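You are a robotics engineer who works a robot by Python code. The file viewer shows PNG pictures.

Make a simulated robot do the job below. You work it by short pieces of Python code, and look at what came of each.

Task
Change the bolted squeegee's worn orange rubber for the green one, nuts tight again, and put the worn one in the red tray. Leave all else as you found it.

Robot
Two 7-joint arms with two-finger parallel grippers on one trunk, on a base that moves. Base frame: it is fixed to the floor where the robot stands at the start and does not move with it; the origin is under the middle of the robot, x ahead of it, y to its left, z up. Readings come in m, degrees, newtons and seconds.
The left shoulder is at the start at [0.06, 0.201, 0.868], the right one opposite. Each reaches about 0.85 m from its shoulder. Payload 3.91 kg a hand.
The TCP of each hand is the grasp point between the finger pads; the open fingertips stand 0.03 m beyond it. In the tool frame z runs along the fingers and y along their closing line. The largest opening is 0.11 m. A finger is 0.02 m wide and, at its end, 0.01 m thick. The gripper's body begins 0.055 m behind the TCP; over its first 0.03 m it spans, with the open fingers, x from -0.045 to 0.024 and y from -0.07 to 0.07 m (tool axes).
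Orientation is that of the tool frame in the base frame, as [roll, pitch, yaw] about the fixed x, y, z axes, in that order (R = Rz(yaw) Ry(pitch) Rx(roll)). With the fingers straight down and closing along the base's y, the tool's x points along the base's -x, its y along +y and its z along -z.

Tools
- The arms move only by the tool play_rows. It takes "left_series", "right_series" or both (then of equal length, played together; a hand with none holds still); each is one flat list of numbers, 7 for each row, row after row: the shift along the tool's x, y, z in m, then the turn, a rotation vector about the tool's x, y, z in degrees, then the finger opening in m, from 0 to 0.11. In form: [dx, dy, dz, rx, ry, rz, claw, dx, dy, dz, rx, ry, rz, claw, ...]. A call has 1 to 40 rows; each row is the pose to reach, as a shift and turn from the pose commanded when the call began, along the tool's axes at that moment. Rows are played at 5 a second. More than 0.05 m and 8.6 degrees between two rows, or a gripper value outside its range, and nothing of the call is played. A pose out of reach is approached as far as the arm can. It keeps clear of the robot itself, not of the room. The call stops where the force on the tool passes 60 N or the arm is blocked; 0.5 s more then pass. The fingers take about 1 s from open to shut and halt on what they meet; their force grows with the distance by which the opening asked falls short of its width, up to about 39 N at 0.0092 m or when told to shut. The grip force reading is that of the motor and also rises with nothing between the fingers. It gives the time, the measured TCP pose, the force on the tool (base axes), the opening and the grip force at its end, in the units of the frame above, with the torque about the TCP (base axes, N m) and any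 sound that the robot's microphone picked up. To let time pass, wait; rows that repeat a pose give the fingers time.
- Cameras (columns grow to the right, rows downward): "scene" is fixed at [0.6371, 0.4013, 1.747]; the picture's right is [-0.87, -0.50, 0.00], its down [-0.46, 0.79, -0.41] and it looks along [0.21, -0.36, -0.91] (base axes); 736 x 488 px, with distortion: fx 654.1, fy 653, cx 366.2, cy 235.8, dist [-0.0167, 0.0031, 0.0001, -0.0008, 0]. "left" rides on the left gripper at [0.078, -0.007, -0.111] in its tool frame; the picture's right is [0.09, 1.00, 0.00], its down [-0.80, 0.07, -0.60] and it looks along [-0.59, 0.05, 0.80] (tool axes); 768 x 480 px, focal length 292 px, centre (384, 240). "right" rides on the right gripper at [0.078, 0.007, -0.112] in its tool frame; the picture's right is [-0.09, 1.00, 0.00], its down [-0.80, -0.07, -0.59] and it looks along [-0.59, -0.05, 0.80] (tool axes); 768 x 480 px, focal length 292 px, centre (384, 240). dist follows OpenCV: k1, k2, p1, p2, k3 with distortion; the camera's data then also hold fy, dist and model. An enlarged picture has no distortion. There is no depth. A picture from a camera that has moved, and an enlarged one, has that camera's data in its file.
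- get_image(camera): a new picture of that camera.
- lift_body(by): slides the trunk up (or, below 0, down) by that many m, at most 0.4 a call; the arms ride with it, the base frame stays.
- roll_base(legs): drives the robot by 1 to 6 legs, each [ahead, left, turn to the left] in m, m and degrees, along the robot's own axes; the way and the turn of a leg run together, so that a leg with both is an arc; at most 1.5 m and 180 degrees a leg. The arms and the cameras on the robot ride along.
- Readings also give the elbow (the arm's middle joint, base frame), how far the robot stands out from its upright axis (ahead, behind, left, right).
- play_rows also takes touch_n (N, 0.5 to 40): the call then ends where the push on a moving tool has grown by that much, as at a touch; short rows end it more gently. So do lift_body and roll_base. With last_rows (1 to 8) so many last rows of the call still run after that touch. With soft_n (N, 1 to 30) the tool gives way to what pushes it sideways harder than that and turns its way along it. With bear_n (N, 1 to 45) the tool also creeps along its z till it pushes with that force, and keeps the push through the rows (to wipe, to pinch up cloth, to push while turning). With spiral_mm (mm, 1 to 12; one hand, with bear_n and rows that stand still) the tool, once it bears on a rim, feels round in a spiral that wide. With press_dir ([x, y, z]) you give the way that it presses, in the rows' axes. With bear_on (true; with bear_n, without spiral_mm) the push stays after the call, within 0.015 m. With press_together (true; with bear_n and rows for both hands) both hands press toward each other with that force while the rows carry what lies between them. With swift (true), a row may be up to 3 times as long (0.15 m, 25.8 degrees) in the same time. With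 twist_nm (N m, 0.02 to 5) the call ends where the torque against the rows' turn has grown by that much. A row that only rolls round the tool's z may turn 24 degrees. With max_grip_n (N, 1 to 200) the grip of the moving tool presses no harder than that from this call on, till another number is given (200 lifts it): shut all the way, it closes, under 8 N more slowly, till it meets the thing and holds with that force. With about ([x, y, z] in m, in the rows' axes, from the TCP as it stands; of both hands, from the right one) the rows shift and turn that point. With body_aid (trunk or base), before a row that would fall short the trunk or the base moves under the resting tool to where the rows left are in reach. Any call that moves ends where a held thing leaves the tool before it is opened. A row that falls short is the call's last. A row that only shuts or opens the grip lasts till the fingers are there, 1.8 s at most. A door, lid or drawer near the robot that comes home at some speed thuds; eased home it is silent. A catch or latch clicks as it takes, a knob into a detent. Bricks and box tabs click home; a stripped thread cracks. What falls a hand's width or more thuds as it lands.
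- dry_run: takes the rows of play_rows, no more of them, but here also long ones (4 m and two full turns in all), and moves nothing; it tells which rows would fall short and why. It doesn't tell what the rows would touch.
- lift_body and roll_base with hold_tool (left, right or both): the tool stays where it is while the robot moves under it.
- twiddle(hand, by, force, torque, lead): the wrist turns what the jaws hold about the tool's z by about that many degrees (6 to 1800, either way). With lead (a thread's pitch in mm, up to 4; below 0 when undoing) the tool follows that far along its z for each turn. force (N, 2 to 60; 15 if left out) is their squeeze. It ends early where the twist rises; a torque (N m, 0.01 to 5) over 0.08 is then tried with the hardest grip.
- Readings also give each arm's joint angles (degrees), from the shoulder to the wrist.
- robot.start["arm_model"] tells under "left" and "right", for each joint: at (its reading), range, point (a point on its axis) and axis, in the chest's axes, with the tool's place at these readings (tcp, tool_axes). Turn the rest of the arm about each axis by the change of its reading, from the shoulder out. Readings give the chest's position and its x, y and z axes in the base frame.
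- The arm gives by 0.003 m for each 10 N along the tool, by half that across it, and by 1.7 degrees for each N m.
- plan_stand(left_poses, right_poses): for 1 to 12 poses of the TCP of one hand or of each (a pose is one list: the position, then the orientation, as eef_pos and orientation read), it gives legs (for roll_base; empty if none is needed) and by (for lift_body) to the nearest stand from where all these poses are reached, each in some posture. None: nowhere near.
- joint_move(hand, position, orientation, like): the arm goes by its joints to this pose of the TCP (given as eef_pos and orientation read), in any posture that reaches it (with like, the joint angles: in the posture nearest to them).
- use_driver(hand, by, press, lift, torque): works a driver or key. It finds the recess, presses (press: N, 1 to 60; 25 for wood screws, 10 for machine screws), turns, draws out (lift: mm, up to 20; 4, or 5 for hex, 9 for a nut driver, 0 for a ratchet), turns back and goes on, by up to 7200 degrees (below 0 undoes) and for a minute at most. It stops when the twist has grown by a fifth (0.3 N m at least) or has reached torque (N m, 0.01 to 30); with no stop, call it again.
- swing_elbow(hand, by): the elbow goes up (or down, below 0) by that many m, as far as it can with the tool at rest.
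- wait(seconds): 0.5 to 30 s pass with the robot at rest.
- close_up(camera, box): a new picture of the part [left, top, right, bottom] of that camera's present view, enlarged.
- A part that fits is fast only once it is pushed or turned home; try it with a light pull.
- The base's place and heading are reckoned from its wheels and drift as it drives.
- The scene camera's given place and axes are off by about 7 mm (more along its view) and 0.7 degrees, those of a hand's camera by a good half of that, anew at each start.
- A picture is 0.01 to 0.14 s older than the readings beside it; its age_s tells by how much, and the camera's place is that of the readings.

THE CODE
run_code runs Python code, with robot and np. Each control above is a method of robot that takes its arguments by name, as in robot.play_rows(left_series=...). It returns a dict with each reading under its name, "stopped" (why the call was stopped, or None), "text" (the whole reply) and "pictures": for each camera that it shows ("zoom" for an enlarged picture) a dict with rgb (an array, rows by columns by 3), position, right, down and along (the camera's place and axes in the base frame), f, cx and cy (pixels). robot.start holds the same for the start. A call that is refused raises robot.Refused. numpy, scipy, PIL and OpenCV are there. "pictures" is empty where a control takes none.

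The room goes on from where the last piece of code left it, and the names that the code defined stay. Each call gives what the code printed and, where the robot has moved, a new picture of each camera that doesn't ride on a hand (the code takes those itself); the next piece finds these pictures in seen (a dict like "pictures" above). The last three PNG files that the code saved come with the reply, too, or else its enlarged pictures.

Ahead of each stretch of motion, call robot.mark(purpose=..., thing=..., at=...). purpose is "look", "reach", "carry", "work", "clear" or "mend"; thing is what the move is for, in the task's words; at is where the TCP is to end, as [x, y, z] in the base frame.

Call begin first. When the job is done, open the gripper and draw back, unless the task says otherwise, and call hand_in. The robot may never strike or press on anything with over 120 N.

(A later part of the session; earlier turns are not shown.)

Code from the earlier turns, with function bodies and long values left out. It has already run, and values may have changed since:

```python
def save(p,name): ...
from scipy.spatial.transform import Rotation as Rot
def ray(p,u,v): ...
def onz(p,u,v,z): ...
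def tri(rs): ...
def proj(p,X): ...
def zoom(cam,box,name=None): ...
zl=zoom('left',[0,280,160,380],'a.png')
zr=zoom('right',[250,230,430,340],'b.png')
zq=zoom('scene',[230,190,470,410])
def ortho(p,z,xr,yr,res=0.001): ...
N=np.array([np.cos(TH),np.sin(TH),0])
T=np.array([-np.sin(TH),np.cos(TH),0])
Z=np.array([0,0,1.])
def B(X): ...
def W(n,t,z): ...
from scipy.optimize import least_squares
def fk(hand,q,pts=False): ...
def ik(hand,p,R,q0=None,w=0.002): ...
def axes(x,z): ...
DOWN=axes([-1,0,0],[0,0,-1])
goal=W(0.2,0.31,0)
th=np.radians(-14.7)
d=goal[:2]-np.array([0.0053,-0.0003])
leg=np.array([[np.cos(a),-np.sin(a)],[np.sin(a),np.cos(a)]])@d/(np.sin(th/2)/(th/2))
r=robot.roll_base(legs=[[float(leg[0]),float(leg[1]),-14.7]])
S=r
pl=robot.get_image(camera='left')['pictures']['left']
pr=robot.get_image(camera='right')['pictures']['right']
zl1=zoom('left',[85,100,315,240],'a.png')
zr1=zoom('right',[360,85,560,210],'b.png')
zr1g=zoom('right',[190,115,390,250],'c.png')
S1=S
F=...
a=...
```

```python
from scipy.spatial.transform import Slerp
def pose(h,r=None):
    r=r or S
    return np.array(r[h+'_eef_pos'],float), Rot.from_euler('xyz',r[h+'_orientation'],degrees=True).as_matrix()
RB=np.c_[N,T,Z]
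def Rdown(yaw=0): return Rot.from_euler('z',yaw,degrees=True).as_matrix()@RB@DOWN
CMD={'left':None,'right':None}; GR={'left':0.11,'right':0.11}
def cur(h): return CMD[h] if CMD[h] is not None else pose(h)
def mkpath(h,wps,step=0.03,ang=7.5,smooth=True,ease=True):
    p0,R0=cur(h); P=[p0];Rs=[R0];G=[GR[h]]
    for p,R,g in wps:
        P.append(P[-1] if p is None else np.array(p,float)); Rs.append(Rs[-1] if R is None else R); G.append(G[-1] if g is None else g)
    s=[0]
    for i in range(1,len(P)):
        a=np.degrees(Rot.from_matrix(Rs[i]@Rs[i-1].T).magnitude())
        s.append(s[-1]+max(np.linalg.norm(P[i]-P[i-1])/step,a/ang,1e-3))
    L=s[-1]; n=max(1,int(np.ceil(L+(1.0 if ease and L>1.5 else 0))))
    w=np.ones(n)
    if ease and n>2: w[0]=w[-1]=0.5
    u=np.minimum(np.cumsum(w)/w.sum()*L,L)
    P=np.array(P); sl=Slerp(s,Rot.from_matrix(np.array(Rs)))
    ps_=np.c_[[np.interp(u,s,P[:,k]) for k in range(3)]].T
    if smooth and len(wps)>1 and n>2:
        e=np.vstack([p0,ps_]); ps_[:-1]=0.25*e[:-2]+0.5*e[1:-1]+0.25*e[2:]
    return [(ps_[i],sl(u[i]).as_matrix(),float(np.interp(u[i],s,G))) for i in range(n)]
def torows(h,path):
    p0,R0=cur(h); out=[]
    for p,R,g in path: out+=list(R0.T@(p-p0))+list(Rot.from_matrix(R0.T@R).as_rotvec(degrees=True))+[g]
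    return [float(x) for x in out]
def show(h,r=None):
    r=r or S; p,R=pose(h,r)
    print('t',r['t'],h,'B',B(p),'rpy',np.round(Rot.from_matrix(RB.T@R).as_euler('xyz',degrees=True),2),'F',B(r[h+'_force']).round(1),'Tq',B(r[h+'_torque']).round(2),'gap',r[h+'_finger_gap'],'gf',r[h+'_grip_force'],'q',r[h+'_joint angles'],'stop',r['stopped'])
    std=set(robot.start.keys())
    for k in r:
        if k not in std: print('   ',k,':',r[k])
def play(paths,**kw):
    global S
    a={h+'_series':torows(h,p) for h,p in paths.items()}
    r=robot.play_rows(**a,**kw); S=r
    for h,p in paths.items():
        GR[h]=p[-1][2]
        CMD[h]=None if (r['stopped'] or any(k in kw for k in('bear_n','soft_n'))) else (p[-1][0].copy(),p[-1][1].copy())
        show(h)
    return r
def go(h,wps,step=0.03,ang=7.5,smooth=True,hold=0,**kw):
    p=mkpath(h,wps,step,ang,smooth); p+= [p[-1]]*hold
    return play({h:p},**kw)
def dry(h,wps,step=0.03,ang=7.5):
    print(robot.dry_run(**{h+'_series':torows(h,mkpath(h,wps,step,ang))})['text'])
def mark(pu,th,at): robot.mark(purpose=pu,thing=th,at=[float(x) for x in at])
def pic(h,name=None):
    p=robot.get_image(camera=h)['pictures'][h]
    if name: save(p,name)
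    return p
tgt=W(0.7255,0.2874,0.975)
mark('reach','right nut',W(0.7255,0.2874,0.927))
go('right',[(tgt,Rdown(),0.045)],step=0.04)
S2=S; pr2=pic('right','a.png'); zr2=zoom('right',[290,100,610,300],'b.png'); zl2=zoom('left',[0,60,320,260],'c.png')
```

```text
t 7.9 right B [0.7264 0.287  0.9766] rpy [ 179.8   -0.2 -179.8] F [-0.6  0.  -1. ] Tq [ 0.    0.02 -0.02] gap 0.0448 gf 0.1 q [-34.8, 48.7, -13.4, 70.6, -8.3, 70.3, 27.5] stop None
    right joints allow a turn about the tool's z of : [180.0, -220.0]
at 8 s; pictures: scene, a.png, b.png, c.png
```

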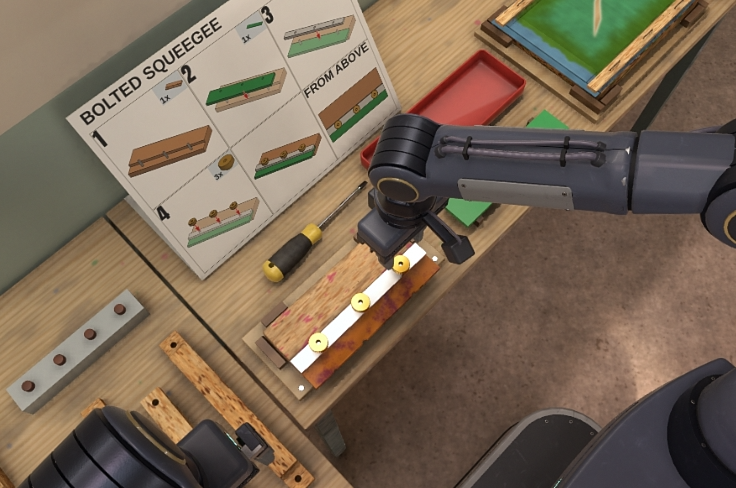

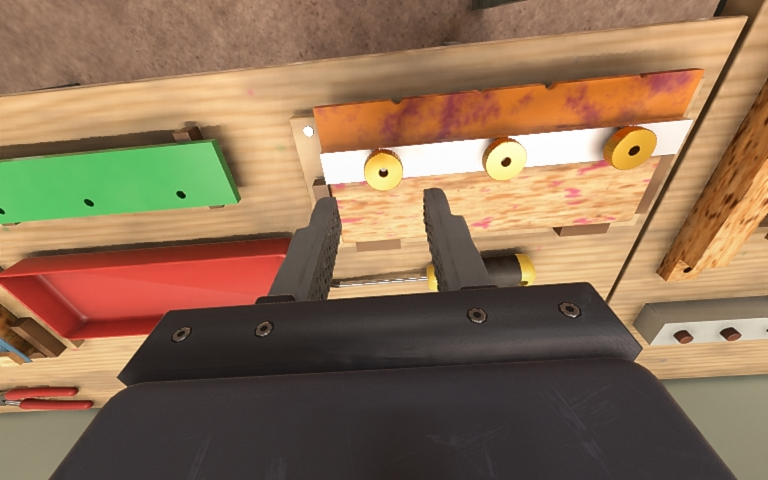

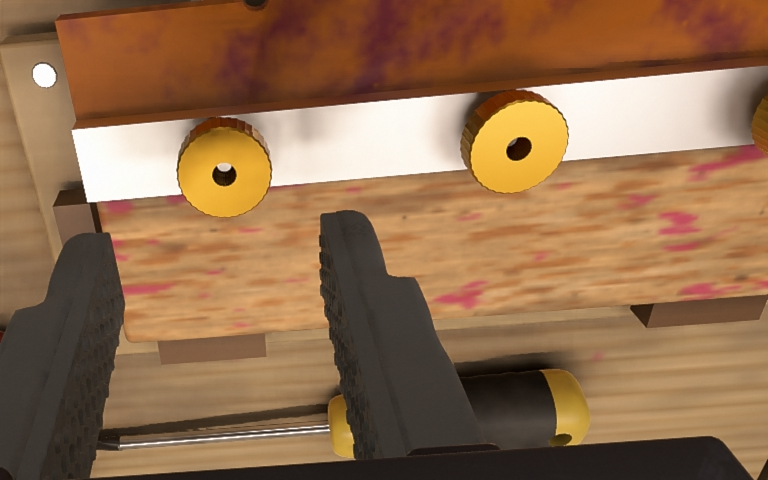

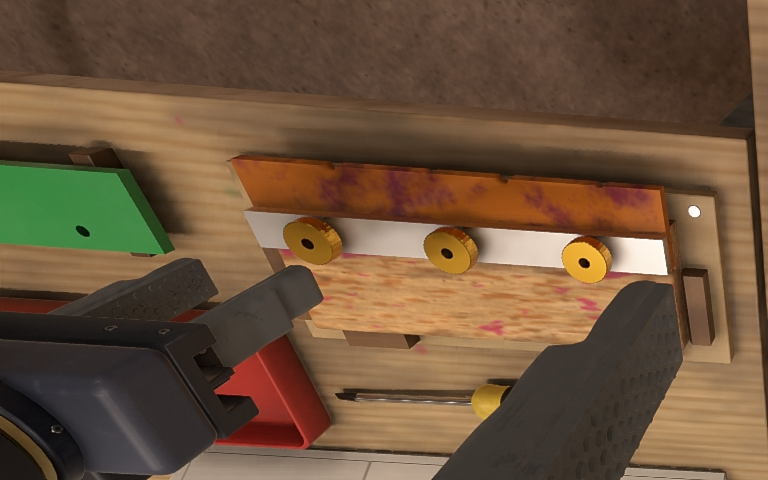

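```python
zr2b=zoom('right',[470,40,750,215],'a.png'); zr2g=zoom('right',[0,80,280,255],'b.png'); zr2f=zoom('right',[300,140,480,260],'c.png')
p,R=pose('right')
for sx in (1,-1):
  for sy in (1,-1):
    print(sx,sy,proj(zr2f,p+R@np.array([0.01*sx,0.0224*sy,0.03])))
print(R.T@(zr2f['position']-p))
p,R=pose('right',S1)
for sx in (1,-1):
    print(sx,proj(zr1,p+R@np.array([0.01*sx,0.055,0.03])),proj(zr1g,p+R@np.array([0.01*sx,-0.055,0.03])))
print(R.T@(zr1['position']-p))
print({k:v for k,v in zr2f.items() if k!='rgb'})
```

```text
1 1 [529.5752 176.9568]
1 -1 [192.6663 204.0198]
-1 1 [529.8113 306.0856]
-1 -1 [216.7047 329.4423]
[ 0.0793  0.0061 -0.1108]
1 [486.9133 349.6843] [349.1196 276.1625]
-1 [470.5177 477.3314] [385.6503 386.0611]
[ 0.0776  0.0077 -0.112 ]
{'position': array([0.7007, 0.1173, 1.0877]), 'right': array([0.336 , 0.9419, 0.0034]), 'down': array([ 0.759 , -0.2729,  0.5912]), 'along': array([ 0.5578, -0.1961, -0.8065]), 'f': 1166.8, 'cx': 360.0, 'cy': 400.0, 'age_s': 0.049}
at 8 s; pictures: a.png, b.png, c.png
```

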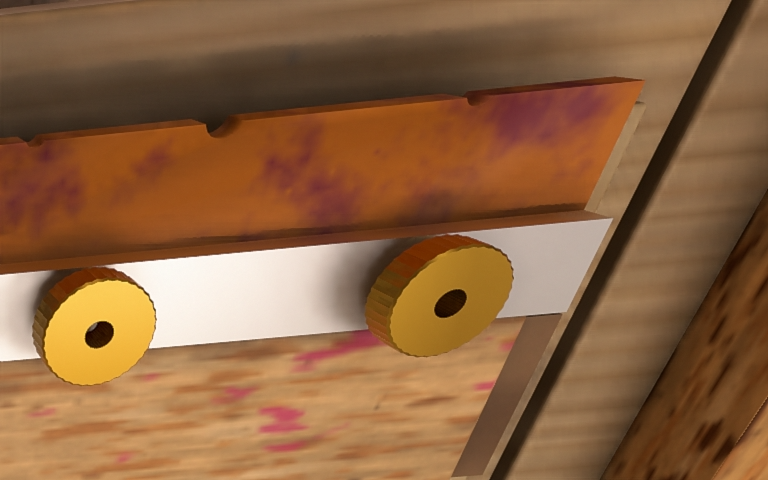

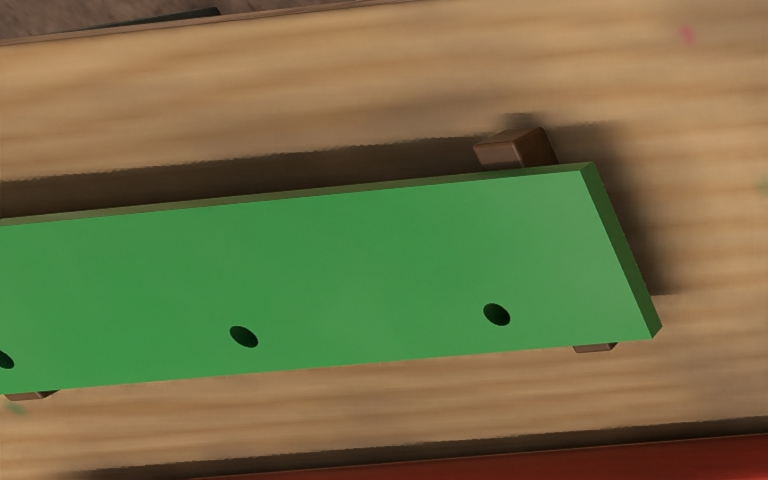

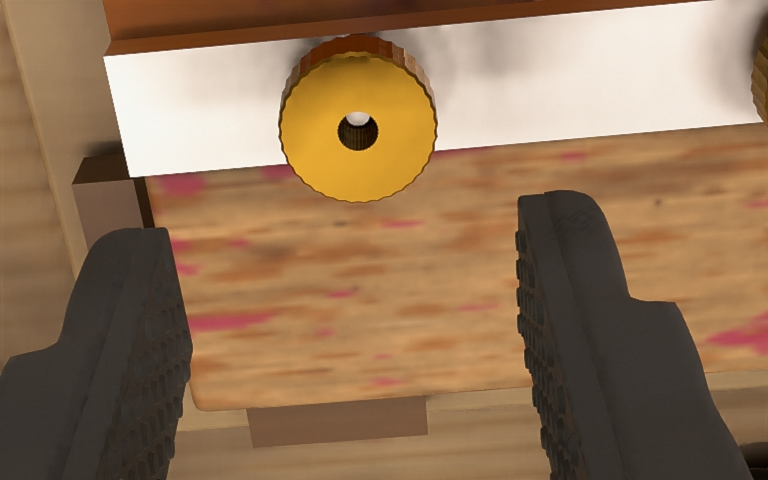

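```python
def camR(p):
    M=np.c_[p['right'],p['down'],p['along']]; u,_,v=np.linalg.svd(M); return u@v
MOUNT={'left':[],'right':[]}
def addmount(h,p,r):
    t,R=pose(h,r); C=camR(p); MOUNT[h].append((C.T@(t-p['position']),C.T@R))
addmount('right',zr1,S1);addmount('right',zr2,S2);addmount('left',zl1,S1);addmount('left',zl2,S2);addmount('right',zr,robot.start);addmount('left',zl,robot.start)
for h in MOUNT:
    for a,b in MOUNT[h]: print(h,a,-b.T@a,Rot.from_matrix(b).as_rotvec(degrees=True))
def mnt(h): return np.mean([a for a,b in MOUNT[h]],0),Rot.from_matrix(np.array([b for a,b in MOUNT[h]])).mean().as_matrix()
def toolfrom(h,p):
    a,b=mnt(h); C=camR(p); return p['position']+C@a, C@b
DEL={'left':np.zeros(6),'right':np.zeros(6)}
def cor(h,p,d=None):
    d=DEL[h] if d is None else d
    C=camR(p); C2=C@Rot.from_rotvec(d[3:]).as_matrix()
    q=dict(p); q['position']=p['position']+C@d[:3]; q['right'],q['down'],q['along']=C2.T; return q
OBS=[]  # hand,pic,name,uv
for k,(a,b,c) in F.items():
    if k in('pink','bLn','bLf'): continue
    OBS+= [('left',zl1,k,a),('right',zr1,k,b)]
OBS+=[('right',zr2f,'nutR',(358,131)),('right',zr2f,'sRn',(104,57)),('right',zr2f,'sRf',(130,177)),('right',zr2,'scrR',(44,75)),('right',zr1,'scrR',(65,182.5)),('right',zr2,'oR',(56,21)),
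('right',zr2b,'nutM',(99.3,334.5)),('right',zr2b,'nutL',(451,303.5)),('right',zr2b,'sLn',(612,218)),('right',zr2b,'sLf',(566,313)),('right',zr2b,'oL',(645,80)),
('right',zr2g,'gL',(497,314.5)),('right',zr2g,'gM',(244,337)),('right',zr2g,'gLn',(580,171)),('right',zr2g,'gLf',(653,339)),
('right',zr1g,'gL',(481.5,167.5)),('right',zr1g,'gM',(328.7,184)),('right',zr1g,'gLn',(550,81)),('right',zr1g,'gLf',(569,182)),
('left',zl2,'gL',(82.5,231)),('left',zl2,'gLn',(116,173)),('left',zl2,'gLf',(165,254))]
TOBS=[('right',zr2f,(0.01,1,0.0448),(519,196)),('right',zr2f,(0.01,-1,0.0448),(167,228)),('right',zr2f,(-0.01,-1,0.0448),(192,348)),
('right',zr1,(0.01,1,0.11),(488,378)),('right',zr1g,(0.01,-1,0.11),(331,310)),('right',zr1g,(-0.01,-1,0.11),(368,414)),
('left',zl1,(0.01,-1,0.11),(652,268)),('left',zl1,(-0.01,-1,0.11),(666,372))]
LEV=[['nutL','nutM','nutR'],['sLn','sLf','sRn','sRf'],['oL','oR'],['scrL','scrR'],['gL','gM','gLn','gLf']]
PTS={}; FIX={}
def ba(verbose=True):
    names=sorted({o[2] for o in OBS if sum(q[2]==o[2] for q in OBS)>1})
    x0=np.r_[DEL['left'],DEL['right'],0.001,1,np.concatenate([tri([ray(cor(h,p),*uv) for h,p,n,uv in OBS if n==k])[0] for k in names])]
    tf=[toolfrom(h,p) for h,p,_,_ in TOBS]
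    def f(x):
        D={'left':x[:6],'right':x[6:12]}; P=dict(zip(names,x[14:].reshape(-1,3))); r=[]
        cc={}
        def C(h,p):
            if id(p) not in cc: cc[id(p)]=cor(h,p,D[h])
            return cc[id(p)]
        for h,p,n,uv in OBS:
            if n in P: r+=list((proj(C(h,p),P[n])-uv)/p['f']/0.0015)
        for (h,p,(sx,sy,g),uv),(t,R) in zip(TOBS,tf):
            r+=list((proj(C(h,p),t+R@np.array([sx*x[13],sy*(g/2+x[12]),0.03]))-uv)/p['f']/0.003)
        for L in LEV:
            z=np.array([P[k][2] for k in L if k in P])
            if len(z): r+=list((z-z.mean())/0.0002)
        for k,(X,s) in FIX.items(): r+=list((B(P[k])-X)/s)
        for h in D: r+=list(D[h][:3]/0.003)+list(D[h][3:]/0.006)
        r+=[(x[12]-0.001)/0.0007,(x[13]-1)/0.1]
        return np.array(r)
    s=least_squares(f,x0,x_scale=0.001,loss='soft_l1'); x=s.x
    DEL['left'],DEL['right']=x[:6],x[6:12]; PTS.update(zip(names,x[14:].reshape(-1,3)))
    print('rms',np.sqrt(np.mean(s.fun**2)),'max',np.abs(s.fun).max(),DEL,x[12:14])
    if verbose:
        for k in names: print(k,B(PTS[k]))
    return s
s=ba()
t,R=toolfrom('right',zr2); print(B(t),Rot.from_matrix(RB.T@R).as_euler('xyz',degrees=True))
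```

```text
left [-0.0021 -0.0034  0.1379] [ 0.0791 -0.0046 -0.1129] [ 29.3809  27.0466 -81.8836]
left [ 0.0009 -0.0038  0.1349] [ 0.077  -0.0078 -0.1106] [ 29.5577  27.0143 -81.9029]
left [-0.0015 -0.0041  0.1368] [ 0.078  -0.0054 -0.1124] [ 29.4525  27.0295 -81.7049]
right [-0.0005 -0.0036  0.1364] [ 0.0776  0.0077 -0.112 ] [ 27.3963  30.1744 -91.4969]
right [ 0.0009 -0.0019  0.1364] [ 0.0793  0.0061 -0.1108] [ 27.6056  30.1232 -91.4897]
right [-0.0003 -0.0031  0.1365] [ 0.0784  0.0072 -0.1115] [ 27.5759  30.2091 -91.3434]
rms 0.5414472245839645 max 2.3203812855632497 {'left': array([-0.002 , -0.0018,  0.0033, -0.0024, -0.0057,  0.0014]), 'right': array([ 0.0029, -0.0017,  0.0013,  0.0123, -0.0081,  0.0069])} [0.0011 0.9518]
gL [0.7379 0.1235 0.8736]
gLf [0.75   0.1657 0.8736]
gLn [0.7001 0.1659 0.8736]
gM [0.7378 0.0447 0.8737]
nutL [0.721  0.4431 0.9082]
nutM [0.7207 0.3656 0.9082]
nutR [0.7205 0.2882 0.9082]
oL [0.6837 0.4856 0.8838]
oR [0.6831 0.2464 0.8839]
sLf [0.7325 0.4849 0.8927]
sLn [0.7104 0.485  0.8925]
sRf [0.7317 0.2461 0.8927]
sRn [0.7098 0.2463 0.8927]
scrL [0.7022 0.497  0.8637]
scrR [0.7015 0.2343 0.8637]
[0.7256 0.2862 0.976 ] [ 179.7117   -0.1788 -179.8217]
at 8 s; pictures: none, as the robot has not moved
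```

```python
for p,r in ((zl1,S1),(zl2,S2)):
    print(p['position'],p['along'],p['right'],r['left_eef_pos'],r['left_orientation'],r['left_joint angles'],r['chest position'],r['chest axes'],r['robot x, y, heading'])
def fkw(h,r=None):
    r=r or S; a,b=fk(h,r[h+'_joint angles']); C=np.array(r['chest axes']).T
    return np.array(r['chest position'])+C@a, C@b
for r in (robot.start,S1,S2):
    for h in('left','right'): print(h,B(fkw(h,r)[0]),B(pose(h,r)[0]))
print(S['text'])
```

```text
[0.689  0.4711 1.2943] [ 0.581  -0.1113 -0.8064] [ 0.1843  0.9829 -0.0028] [0.766, 0.4542, 1.1811] [-179.9, -0.2, 164.4] [0.9, 8.9, -1.8, 71.1, -19.9, 98.5, -5.8] [0.2678, 0.2337, 1.0285] [[0.963, -0.2694, -0.0019], [0.2694, 0.963, -0.0009], [0.0021, 0.0004, 1.0]] [0.2665, 0.2329, -15.6]
[0.6889 0.4699 1.2934] [ 0.5826 -0.1096 -0.8053] [ 0.1842  0.9829 -0.0005] [0.7647, 0.4566, 1.1825] [-179.9, -0.2, 164.4] [0.8, 8.8, -1.7, 71.2, -20.0, 98.5, -5.8] [0.2677, 0.2336, 1.0286] [[0.963, -0.2694, -0.0019], [0.2694, 0.963, -0.0009], [0.0021, 0.0003, 1.0]] [0.2664, 0.2328, -15.6]
left [0.3153 0.4425 1.0225] [0.3171 0.4435 1.0211]
right [0.436  0.0776 1.104 ] [0.4388 0.079  1.1031]
left [0.622  0.6359 1.183 ] [0.6246 0.6348 1.1811]
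right [0.6399 0.2516 1.2649] [0.6415 0.2529 1.2623]
left [0.6216 0.635  1.1836] [0.6227 0.6368 1.1825]
right [0.724  0.2859 0.9782] [0.7264 0.287  0.9766]
t: 7.9
left_eef_pos: [0.7647, 0.4566, 1.1825]
left_orientation: [-179.9, -0.2, 164.4]
left_force: [-0.3, -1.0, 0.9]
left_torque: [-0.03, 0.0, -0.03]
left_finger_gap: 0.1099
left_grip_force: 0.1
left_joint angles: [0.8, 8.8, -1.7, 71.2, -20.0, 98.5, -5.8]
left_elbow: [0.4572, 0.5117, 1.3399]
right_eef_pos: [0.7756, 0.0919, 0.9766]
right_orientation: [179.8, -0.2, 165.4]
right_force: [-0.6, 0.2, -1.0]
right_torque: [0.01, 0.02, -0.02]
right_finger_gap: 0.0448
right_grip_force: 0.1
right_joint angles: [-34.8, 48.7, -13.4, 70.6, -8.3, 70.3, 27.5]
right_elbow: [0.4852, 0.0231, 1.2893]
right joints allow a turn about the tool's z of: [180.0, -220.0]
trunk travel left (down, up): [-0.472, 0.118]
robot x, y, heading: [0.2664, 0.2328, -15.6]
stands out: [0.58, 0.287, 0.419, 0.297]
chest position: [0.2677, 0.2336, 1.0286]
chest axes: [[0.963, -0.2694, -0.0019], [0.2694, 0.963, -0.0009], [0.0021, 0.0003, 1.0]]
at 8 s; pictures: none, as the robot has not moved
```

```python
c,Rc=cur('right')
go('right',[(c+W(-0.0048,0.002,-0.025),None,0.04),(c+W(-0.0048,0.002,-0.049),None,0.036)],step=0.015)
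S3=S; zr3f=zoom('right',[300,140,480,260],'a.png'); zr3b=zoom('right',[470,80,768,266],'b.png'); pr3=pic('right','c.png'); addmount('right',zr3f,S3)
print(B(toolfrom('right',zr3f)[0]),B(fkw('right')[0]))
```

```text
t 9.3 right B [0.7195 0.2868 0.929 ] rpy [ 179.9   -0.3 -179.9] F [ 0.3 -0.3  0.2] Tq [-0.01  0.02 -0.02] gap 0.0367 gf 0.0 q [-33.9, 51.1, -13.4, 75.6, -8.5, 62.9, 28.1] stop None
    right joints allow a turn about the tool's z of : [180.0, -230.0]
[0.7193 0.287  0.9286] [0.718  0.2858 0.9311]
at 9 s; pictures: scene, a.png, b.png, c.png
```

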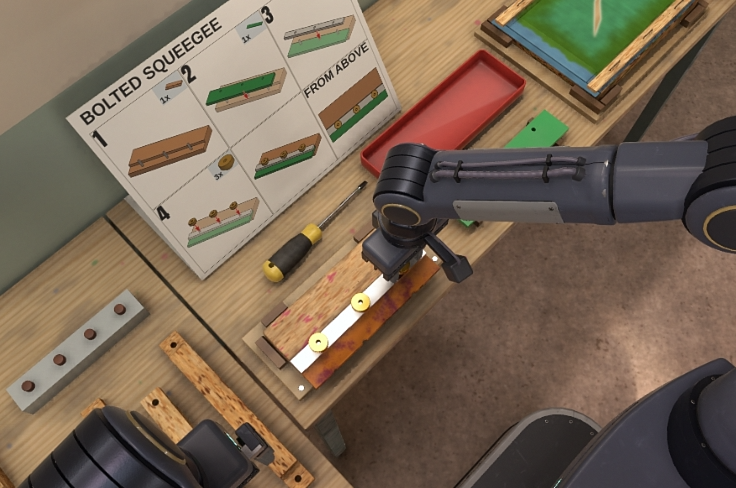

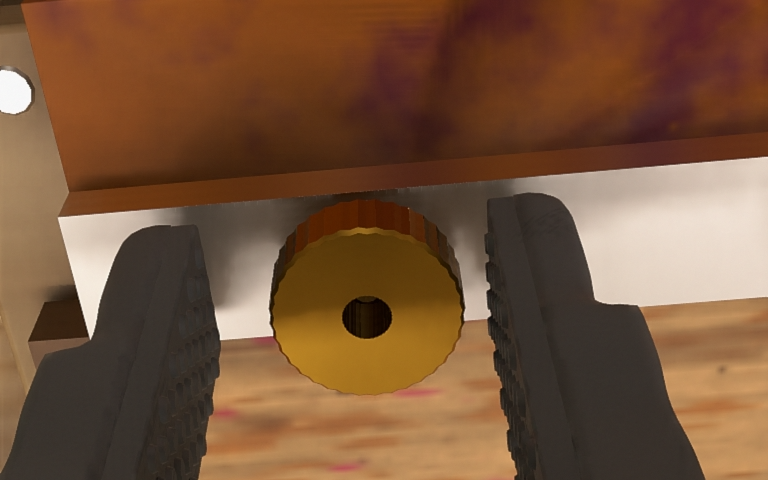

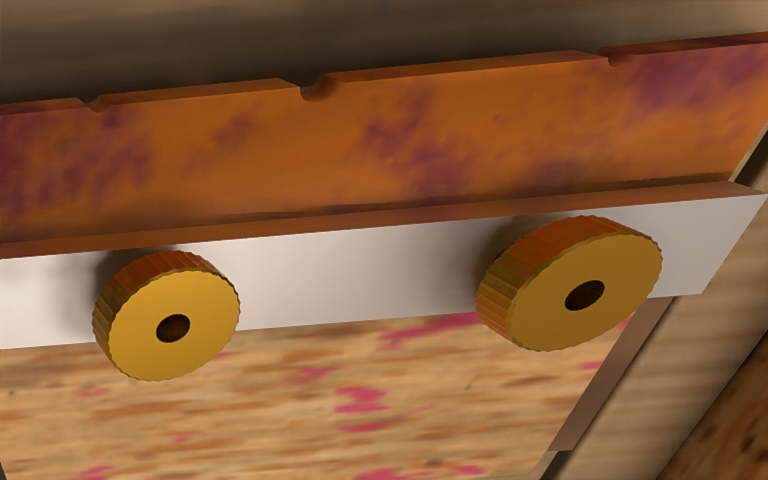

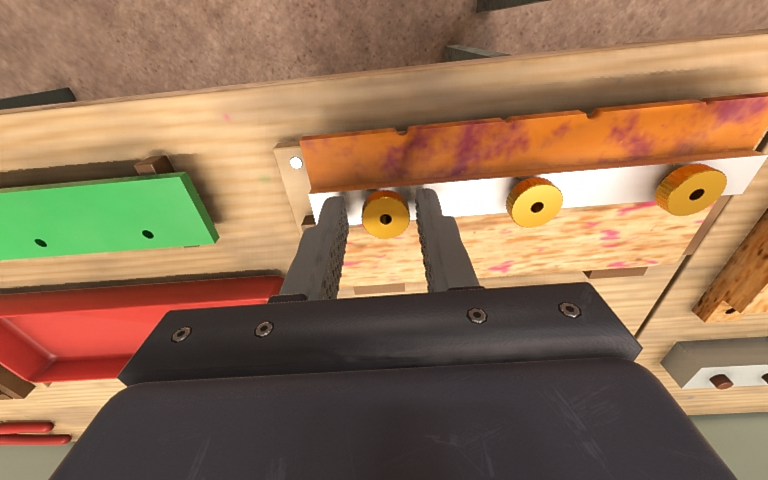

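```python
zr3g=zoom('right',[0,110,320,310],'a.png')
VIEWS={}
def addview(v,h,p,r):
    t1,R1=toolfrom(h,p); t2,R2=pose(h,r)
    VIEWS[v]=dict(h=h,t0=(t1+t2)/2,R0=Rot.from_matrix(np.array([R1,R2])).mean().as_matrix()); VIEWS[v]['t']=VIEWS[v]['t0'];VIEWS[v]['R']=VIEWS[v]['R0']
def nrm(p,uv): return np.array([(uv[0]-p['cx'])/p['f'],(uv[1]-p['cy'])/p['f']])
M0={h:(-mnt(h)[1].T@mnt(h)[0],mnt(h)[1].T) for h in MOUNT}
M0={'left':(np.array([0.078,-0.007,-0.1114]),M0['left'][1]),'right':(np.array([0.078,0.007,-0.1116]),M0['right'][1])}
M=dict(M0)
addview('l1','left',zl1,S1);addview('r1','right',zr1,S1);addview('r2','right',zr2,S2);addview('r3','right',zr3f,S3)
vm={id(zl1):'l1',id(zl2):'l1',id(zr1):'r1',id(zr1g):'r1',id(zr2):'r2',id(zr2b):'r2',id(zr2f):'r2',id(zr2g):'r2'}
O=[(vm[id(p)],n,nrm(p,uv)) for h,p,n,uv in OBS]
TO=[(h,k,nrm(p,uv)) for h,p,k,uv in TOBS]
def obs(v,p,**k):
    for n,uv in k.items(): O.append((v,n,nrm(p,uv)))
obs('r3',zr3f,nutR=(367,317),sRn=(58.5,217),scrR=(11,91))
obs('r3',zr3b,nutM=(173,328.5),nutL=(585,296),sLn=(766,195),sLf=(701,294))
TO+=[('right',(0.01,1,0.0367),nrm(zr3f,(488,198.5))),('right',(0.01,-1,0.0367),nrm(zr3f,(197,226))),('right',(-0.01,-1,0.0367),nrm(zr3f,(220,346)))]
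def campose(v): V=VIEWS[v]; a,b=M[V['h']]; return V['t']+V['R']@a, V['R']@b
def vp(v,p):
    q=dict(p); o,C=campose(v); q['position']=o; q['right'],q['down'],q['along']=C.T; return q
EQ=[(('nutL','nutM'),('nutM','nutR')),(('nutL','nutM'),('gL','gM'))]
EXTRA=[]
def ba(verbose=True):
    from collections import Counter
    cnt=Counter(o[1] for o in O); names=sorted(k for k in cnt if cnt[k]>1); vs=list(VIEWS)
    def wray(v,xy): o,C=campose(v); d=C@np.r_[xy,1]; return o,d/np.linalg.norm(d)
    x0=np.r_[np.zeros(12),0.001,0,np.zeros(6*len(vs)),np.concatenate([PTS[k] if k in PTS else tri([wray(v,xy) for v,n,xy in O if n==k])[0] for k in names])]
    oo=[o for o in O if o[1] in names]; vi=np.array([vs.index(o[0]) for o in oo]); ni=np.array([names.index(o[1]) for o in oo]); XY=np.array([o[2] for o in oo])
    T0=np.array([VIEWS[v]['t0'] for v in vs]); R0=np.array([VIEWS[v]['R0'] for v in vs]); hs=[VIEWS[v]['h'] for v in vs]
    def unpack(x):
        m={h:(M0[h][0]+x[6*i:6*i+3],M0[h][1]@Rot.from_rotvec(x[6*i+3:6*i+6]).as_matrix()) for i,h in enumerate(('left','right'))}
        dv=x[14:14+6*len(vs)].reshape(-1,6)
        return m,dv,T0+dv[:,:3],Rot.from_rotvec(dv[:,3:]).as_matrix()@R0,x[14+6*len(vs):].reshape(-1,3)
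    def f(x):
        m,dv,t,R,P=unpack(x)
        o=t+np.einsum('vij,vj->vi',R,np.array([m[h][0] for h in hs])); C=R@np.array([m[h][1] for h in hs])
        q=np.einsum('oji,oj->oi',C[vi],P[ni]-o[vi]); r=list(((q[:,:2]/q[:,2:]-XY)/0.0008).ravel())
        for h,(sx,sy,g),xy in TO:
            q=m[h][1].T@(np.array([sx*(1+100*x[13]),sy*(g/2+x[12]),0.03])-m[h][0]); r+=list((q[:2]/q[2]-xy)/0.002)
        Pn=dict(zip(names,P))
        for L in LEV:
            z=np.array([Pn[k][2] for k in L if k in Pn])
            if len(z): r+=list((z-z.mean())/0.0002)
        for (a,b),(c,d) in EQ: r.append((np.linalg.norm(Pn[a]-Pn[b])-np.linalg.norm(Pn[c]-Pn[d]))/0.0001)
        for e in EXTRA: r+=list(e(Pn,dict(zip(vs,zip(t,R)))))
        for i in (0,6): r+=list(x[i:i+3]/0.003)+list(x[i+3:i+6]/0.006)
        r+=list((dv[:,:3]/0.0008).ravel())+list((dv[:,3:]/0.0017).ravel())
        r+=[(x[12]-0.001)/0.0005,x[13]/0.001]
        return np.array(r)
    s=least_squares(f,x0,x_scale=0.001); s=least_squares(f,s.x,x_scale=0.001,loss='soft_l1')
    m,dv,t,R,P=unpack(s.x); M.update(m); PTS.update(zip(names,P))
    for i,v in enumerate(vs): VIEWS[v]['t']=t[i]; VIEWS[v]['R']=R[i]
    print('rms',np.sqrt(np.mean(s.fun**2)).round(2),'mount',s.x[:6],s.x[6:12],s.x[12:14])
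    for i,o in enumerate(oo):
        if np.abs(s.fun[2*i:2*i+2]).max()>3: print('  outlier',o[:2],s.fun[2*i:2*i+2])
    if verbose:
        for k in names: print(k,B(PTS[k]))
        for i,v in enumerate(vs): print(v,B(t[i]),Rot.from_matrix(RB.T@R[i]).as_euler('xyz',degrees=True).round(2),dv[i])
ba()
V=VIEWS['r3']; print('nut in tool',V['R'].T@(PTS['nutR']-V['t']))
```

```text
rms 0.55 mount [ 0.0008 -0.0009  0.0007 -0.0037  0.0003  0.0026] [ 0.0005  0.0019  0.003   0.0123 -0.0026  0.0082] [ 0.0009 -0.0005]
  outlier ('l1', 'sLf') [3.1756 0.2445]
gL [0.7385 0.1254 0.8731]
gLf [0.7506 0.1674 0.8731]
gLn [0.7007 0.1674 0.8732]
gM [0.7384 0.0475 0.8732]
nutL [0.7218 0.4448 0.9073]
nutM [0.7216 0.367  0.9072]
nutR [0.7214 0.2892 0.9071]
oL [0.6842 0.4876 0.8831]
oR [0.6838 0.2476 0.8832]
sLf [0.7332 0.4873 0.8917]
sLn [0.7114 0.4874 0.8913]
sRf [0.7327 0.2473 0.8915]
sRn [0.7107 0.2473 0.8916]
scrL [0.7028 0.4989 0.8628]
scrR [0.7024 0.2356 0.8628]
l1 [0.6239 0.6354 1.1813] [-179.89   -0.21  179.16] [-0.0001  0.0001 -0.0002  0.0002 -0.0003 -0.0002]
r1 [0.642  0.2525 1.2627] [-179.94   -0.07  179.15] [ 0.     -0.0005  0.0001 -0.0002  0.0002 -0.0003]
r2 [0.7259 0.2872 0.976 ] [ 179.73   -0.19 -179.84] [ 0.      0.0006 -0.0003  0.0005 -0.0004 -0.0005]
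r3 [0.7195 0.2868 0.9293] [ 179.91   -0.27 -179.86] [ 0.0001 -0.0001  0.0005 -0.0005  0.0005  0.0007]
nut in tool [-0.002   0.0023  0.0221]
at 9 s; pictures: a.png
```

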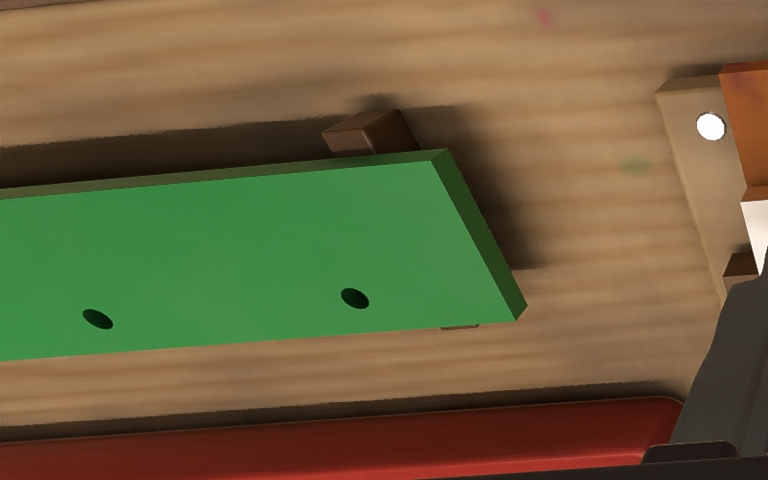

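```python
go('right',[(W(0.7217,0.2898,0.9255),None,0.031)])
zr4f=zoom('right',[300,140,480,260],'a.png')
mark('work','right nut',W(0.7214,0.2892,0.932))
def twid(h,**k):
    global S
    S=robot.twiddle(hand=h,**k); CMD[h]=None; GR[h]=S[h+'_finger_gap']; show(h); print(S['text'][-600:]); return S
r=twid('right',by=-1800,lead=-1.0,force=20,torque=1.0)
zr5f=zoom('right',[300,140,480,260],'b.png'); zl5=zoom('left',[60,100,240,220],'c.png')
```

```text
t 10.1 right B [0.7196 0.2875 0.9282] rpy [ 180.    -0.3 -179.8] F [ 0.2  0.4 -0.2] Tq [ 0.02  0.01 -0.01] gap 0.0307 gf 0.1 q [-33.9, 51.5, -13.4, 75.3, -8.5, 63.0, 28.1] stop None
    right joints allow a turn about the tool's z of : [180.0, -230.0]
t 66.7 right B [0.721  0.288  0.9379] rpy [179.2   0.2  31.6] F [ 1.1 -0.4 -0.1] Tq [-0.02  0.    0.01] gap 0.0251 gf 17.7 q [-9.1, 54.2, 31.4, 74.6, -44.9, 74.4, -161.4] stop it has come off its thread and is still held
    fingers rolled : -1470.0
    strokes : 9
orientation: [179.2, 0.2, 16.8]
right_force: [1.0, -0.7, -0.1]
right_torque: [-0.02, 0.01, 0.01]
right_finger_gap: 0.0251
right_grip_force: 17.7
right_joint angles: [-9.1, 54.2, 31.4, 74.6, -44.9, 74.4, -161.4]
right_elbow: [0.5248, -0.0782, 1.2278]
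trunk travel left (down, up): [-0.472, 0.118]
robot x, y, heading: [0.2664, 0.2328, -15.6]
stands out: [0.619, 0.287, 0.419, 0.305]
chest position: [0.2678, 0.2334, 1.0286]
chest axes: [[0.963, -0.2694, -0.0021], [0.2694, 0.963, -0.0007], [0.0022, 0.0001, 1.0]]
fingers rolled: -1470.0
strokes: 9
stopped: it has come off its thread and is still held
at 67 s; pictures: scene, a.png, b.png, c.png
```

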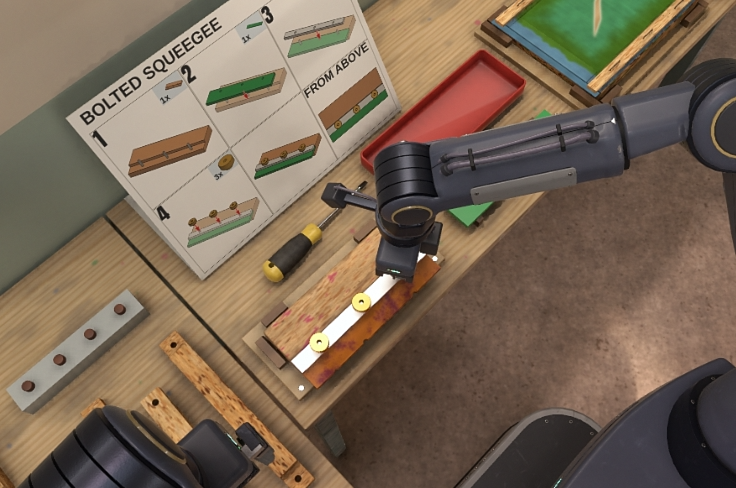

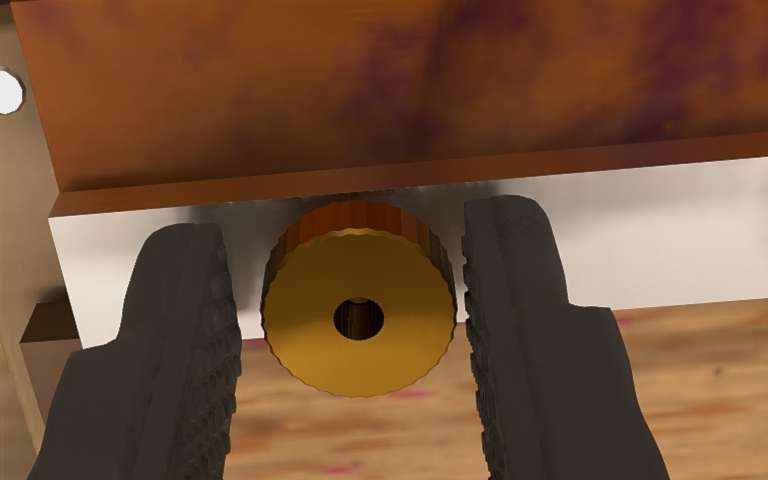

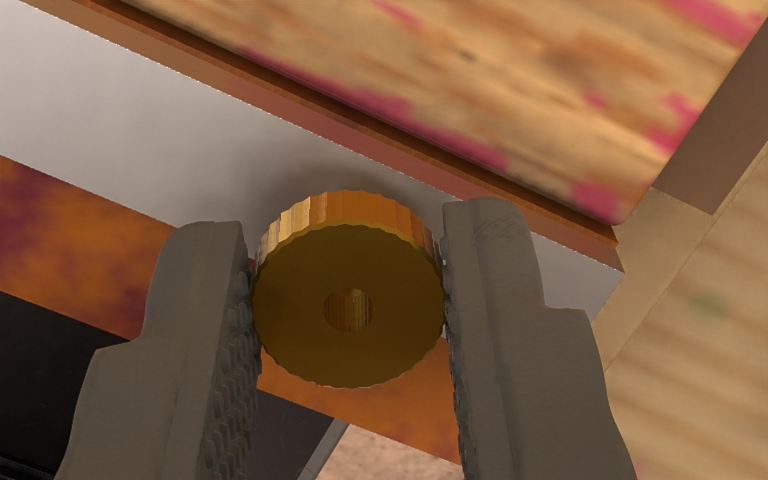

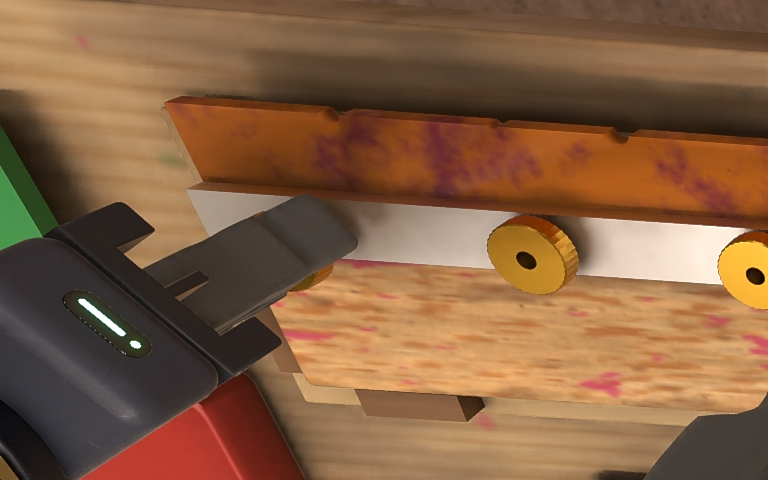

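```python
S5=S; pr5=pic('right','a.png'); zr5a=zoom('right',[0,0,320,200],'b.png'); zr5b=zoom('right',[420,130,740,330],'c.png')
obs('r3',zr3g,gL=(355,298.5),gM=(97.5,319),gLn=(431,160),gLf=(515,322),pk=(544,17),gs=(635,166))
obs('r2',zr2g,pk=(686,35)); obs('r1',zr1g,pk=(605,3),gs=(639,90)); obs('l1',zl5,pk=(82,41))
ba(False); print(B(PTS['pk']),B(PTS['gs']))
for uv in [(119,327),(643,274),(667,425)]: print(B(onz(vp('r1',zr1g),*uv,0.875)))
print(B(onz(vp('r3',zr3g),656,92,0.862)),B(onz(vp('r3',pr3),100,101,0.851)))
```

```text
rms 0.57 mount [ 0.0006 -0.0008  0.0008 -0.003  -0.0004  0.0022] [ 0.0005  0.0018  0.003   0.0126 -0.0019  0.0081] [ 0.0009 -0.0005]
[0.6748 0.1964 0.8494] [0.7161 0.2065 0.8502]
[ 0.8041 -0.0919  0.875 ]
[0.8041 0.1965 0.875 ]
[0.9013 0.1957 0.875 ]
[0.6925 0.2239 0.862 ] [0.659 0.127 0.851]
at 67 s; pictures: a.png, b.png, c.png
```

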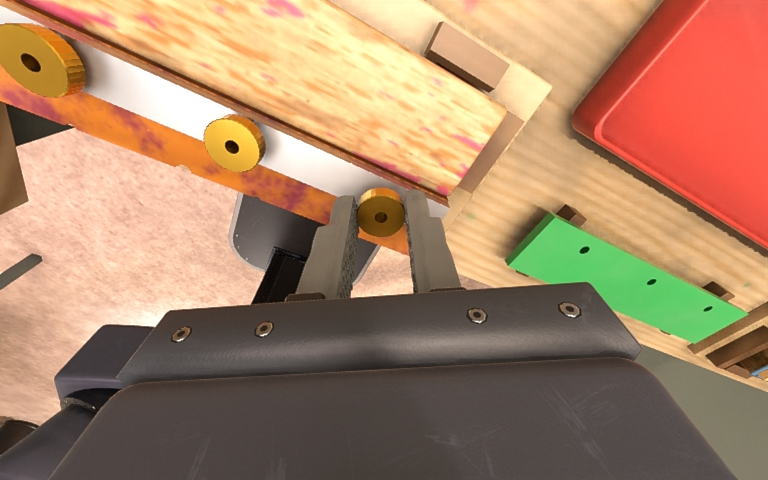

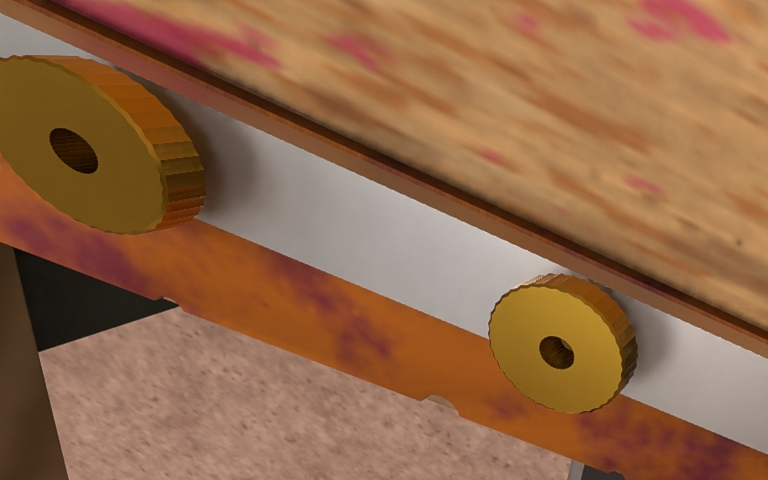

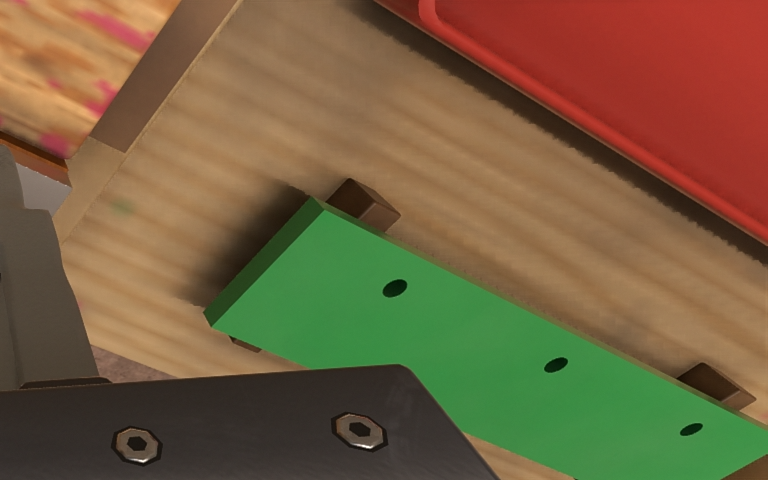

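```python
addmount('right',pr5,S5); addview('r5','right',pr5,S5)
obs('r5',zr5b,gL=(395,288),gM=(556,365),gR=(691.5,429.5),gLn=(212,327),gLf=(324,205),gs=(123,207))
obs('r1',zr1g,gR=(179,200))
EQ.append((('gL','gM'),('gM','gR'))); LEV[4].append('gR')
ba(False)
for k in('gL','gM','gR','gs'): print(k,B(PTS[k]))
print(B(VIEWS['r5']['t']),B(onz(vp('r5',zr5a),74,151,PTS['nutL'][2])),B(onz(vp('r5',zr5a),557,352,PTS['nutL'][2])),B(onz(vp('r5',zr5f),625,272,PTS['sRf'][2])))
print([B(PTS[k]) for k in('nutL','nutM','nutR','sRf')])
PARK={'R':(0.712,0.195,90),'M':(0.776,0.192,180),'L':(0.777,0.125,180)}
c,Rc=cur('right'); n,t,y=PARK['R']
mark('carry','right nut',W(n,t,0.888))
go('right',[(c+0.018*Z,Rdown(205),0.0205),(W(0.715,0.21,0.95),Rdown(125),None),(W(n,t,0.93),Rdown(100),None),(W(n,t,0.896),Rdown(y),None)],step=0.02,ang=8.3) if False else None
GR['right']=0.0205
go('right',[(c+0.018*Z,Rdown(205),None),(W(0.715,0.21,0.95),Rdown(125),None),(W(n,t,0.93),Rdown(100),None),(W(n,t,0.896),Rdown(y),None)],step=0.02,ang=8.3)
zoom('right',[230,90,550,290],'a.png')
go('right',[(W(n,t,0.882),None,None)],step=0.002,touch_n=2.5)
zoom('right',[230,90,550,290],'b.png')
```

```text
rms 0.69 mount [ 0.0004 -0.0008  0.0009 -0.0017 -0.      0.0021] [-0.0002  0.0018  0.0032  0.0156 -0.0023  0.0076] [ 0.0008 -0.0005]
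  outlier ('r5', 'gLf') [1.0862 5.2786]
gL [0.7384 0.1255 0.8732]
gM [0.7383 0.0477 0.8732]
gR [ 0.7382 -0.0301  0.8732]
gs [0.7163 0.2062 0.8491]
[0.7209 0.2882 0.937 ] [0.7206 0.4433 0.907 ] [0.7209 0.3657 0.907 ] [0.7317 0.2464 0.8914]
[array([0.7217, 0.4448, 0.907 ]), array([0.7216, 0.367 , 0.9068]), array([0.7214, 0.2892, 0.9069]), array([0.7326, 0.2473, 0.8914])]
t 70.5 right B [0.7137 0.1946 0.8939] rpy [179.9   0.2 -90. ] F [-0.2 -0.4 -0.3] Tq [-0.   -0.02 -0.02] gap 0.0251 gf 17.7 q [-11.8, 45.3, 6.0, 86.5, -28.1, 57.3, -57.3] stop None
    right joints allow a turn about the tool's z of : [290.0, -130.0]
t 72.6 right B [0.713  0.1953 0.8858] rpy [180.   0. -90.] F [-0.1 -0.5  0.2] Tq [ 0.01 -0.01  0.01] gap 0.0251 gf 17.2 q [-11.6, 46.0, 5.7, 87.1, -28.5, 56.2, -57.1] stop stopped in row 8 (right hand): the force on the tool changed by as much as was asked; the commanded pose now lies on the row's line, as far along as the tool got
    right joints allow a turn about the tool's z of : [290.0, -130.0]
    stopped in row 8 (right hand) : the force on the tool changed by as much as was asked; the commanded pose now lies on the row's line, as far along as the tool got
at 73 s; pictures: scene, a.png, b.png
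```

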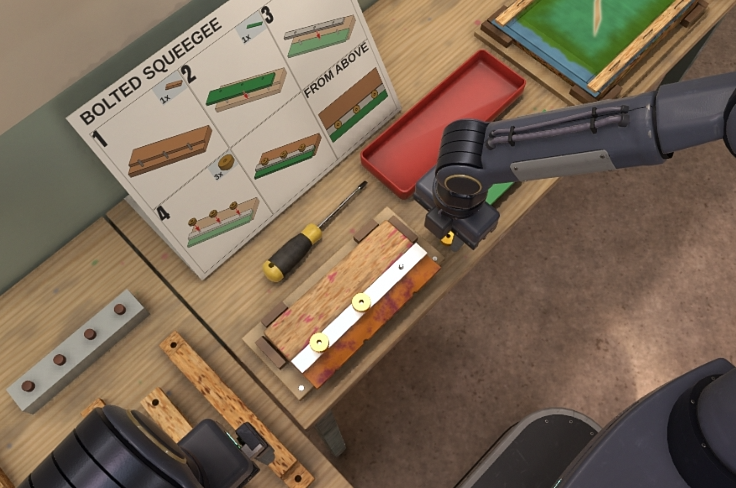

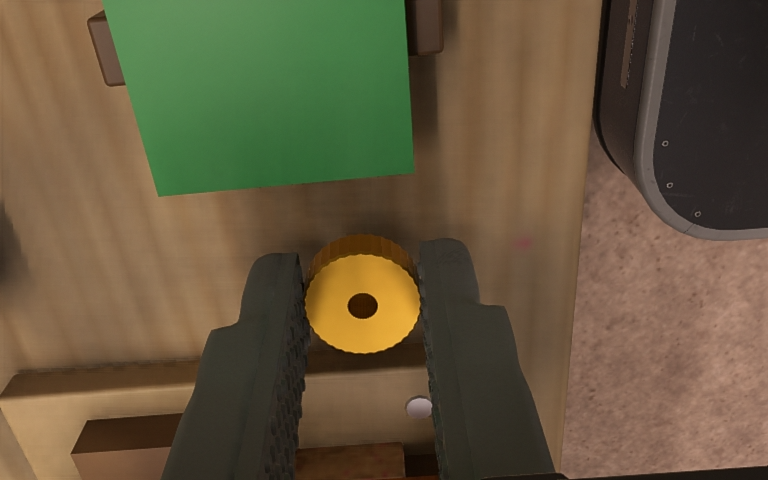

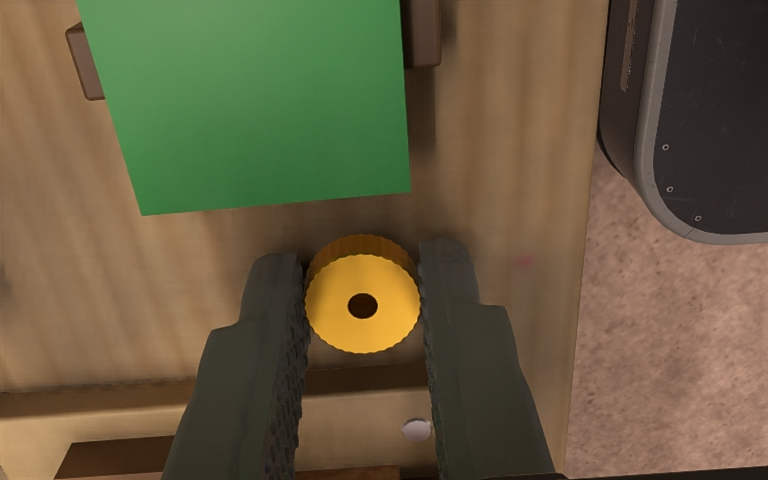

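```python
S6=S; zr6=zoom('right',[230,90,550,290]); pr6=pic('right'); zr6g=zoom('right',[230,0,550,200],'c.png'); addmount('right',zr6,S6); addview('r6','right',zr6,S6)
obs('r6',zr6,gLn=(410.5,191.5),gLf=(142,216),pk=(524,262),scrR=(416.5,430))
SET={'R':VIEWS['r6']['t0'].copy()}
c,Rc=cur('right')
mark('clear','right nut',c)
go('right',[(None,None,0.036)])
mark('reach','middle nut',W(0.721,0.366,0.927))
go('right',[(c+0.04*Z,Rdown(85),None),(W(0.715,0.23,0.96),Rdown(65),None),(W(0.721,0.35,0.965),Rdown(5),0.04),(W(0.721,0.366,0.947),Rdown(0),0.038)],step=0.025,ang=8.3)
S7=S; zr7=zoom('right',[300,140,480,260],'a.png'); pr7=pic('right','b.png')
```

```text
t 73.4 right B [0.714  0.1949 0.8853] rpy [179.9   0.  -90. ] F [-0.5 -0.4 -0.5] Tq [-0.02 -0.01  0.03] gap 0.0362 gf 0.0 q [-11.6, 46.2, 5.7, 87.0, -28.5, 56.2, -57.2] stop None
    left_mean force : [0.0, -0.31, 0.0]
    right_mean force : [-0.01, 0.11, 0.06]
    right joints allow a turn about the tool's z of : [290.0, -130.0]
t 76.7 right B [0.72   0.3653 0.9466] rpy [179.9   0.2 179.9] F [-0.2 -0.1  0. ] Tq [0.02 0.03 0.01] gap 0.039 gf 0.1 q [-38.7, 57.6, -9.9, 63.8, -9.1, 69.9, 35.9] stop None
    right joints allow a turn about the tool's z of : [160.0, -230.0]
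at 77 s; pictures: scene, c.png, a.png, b.png
```

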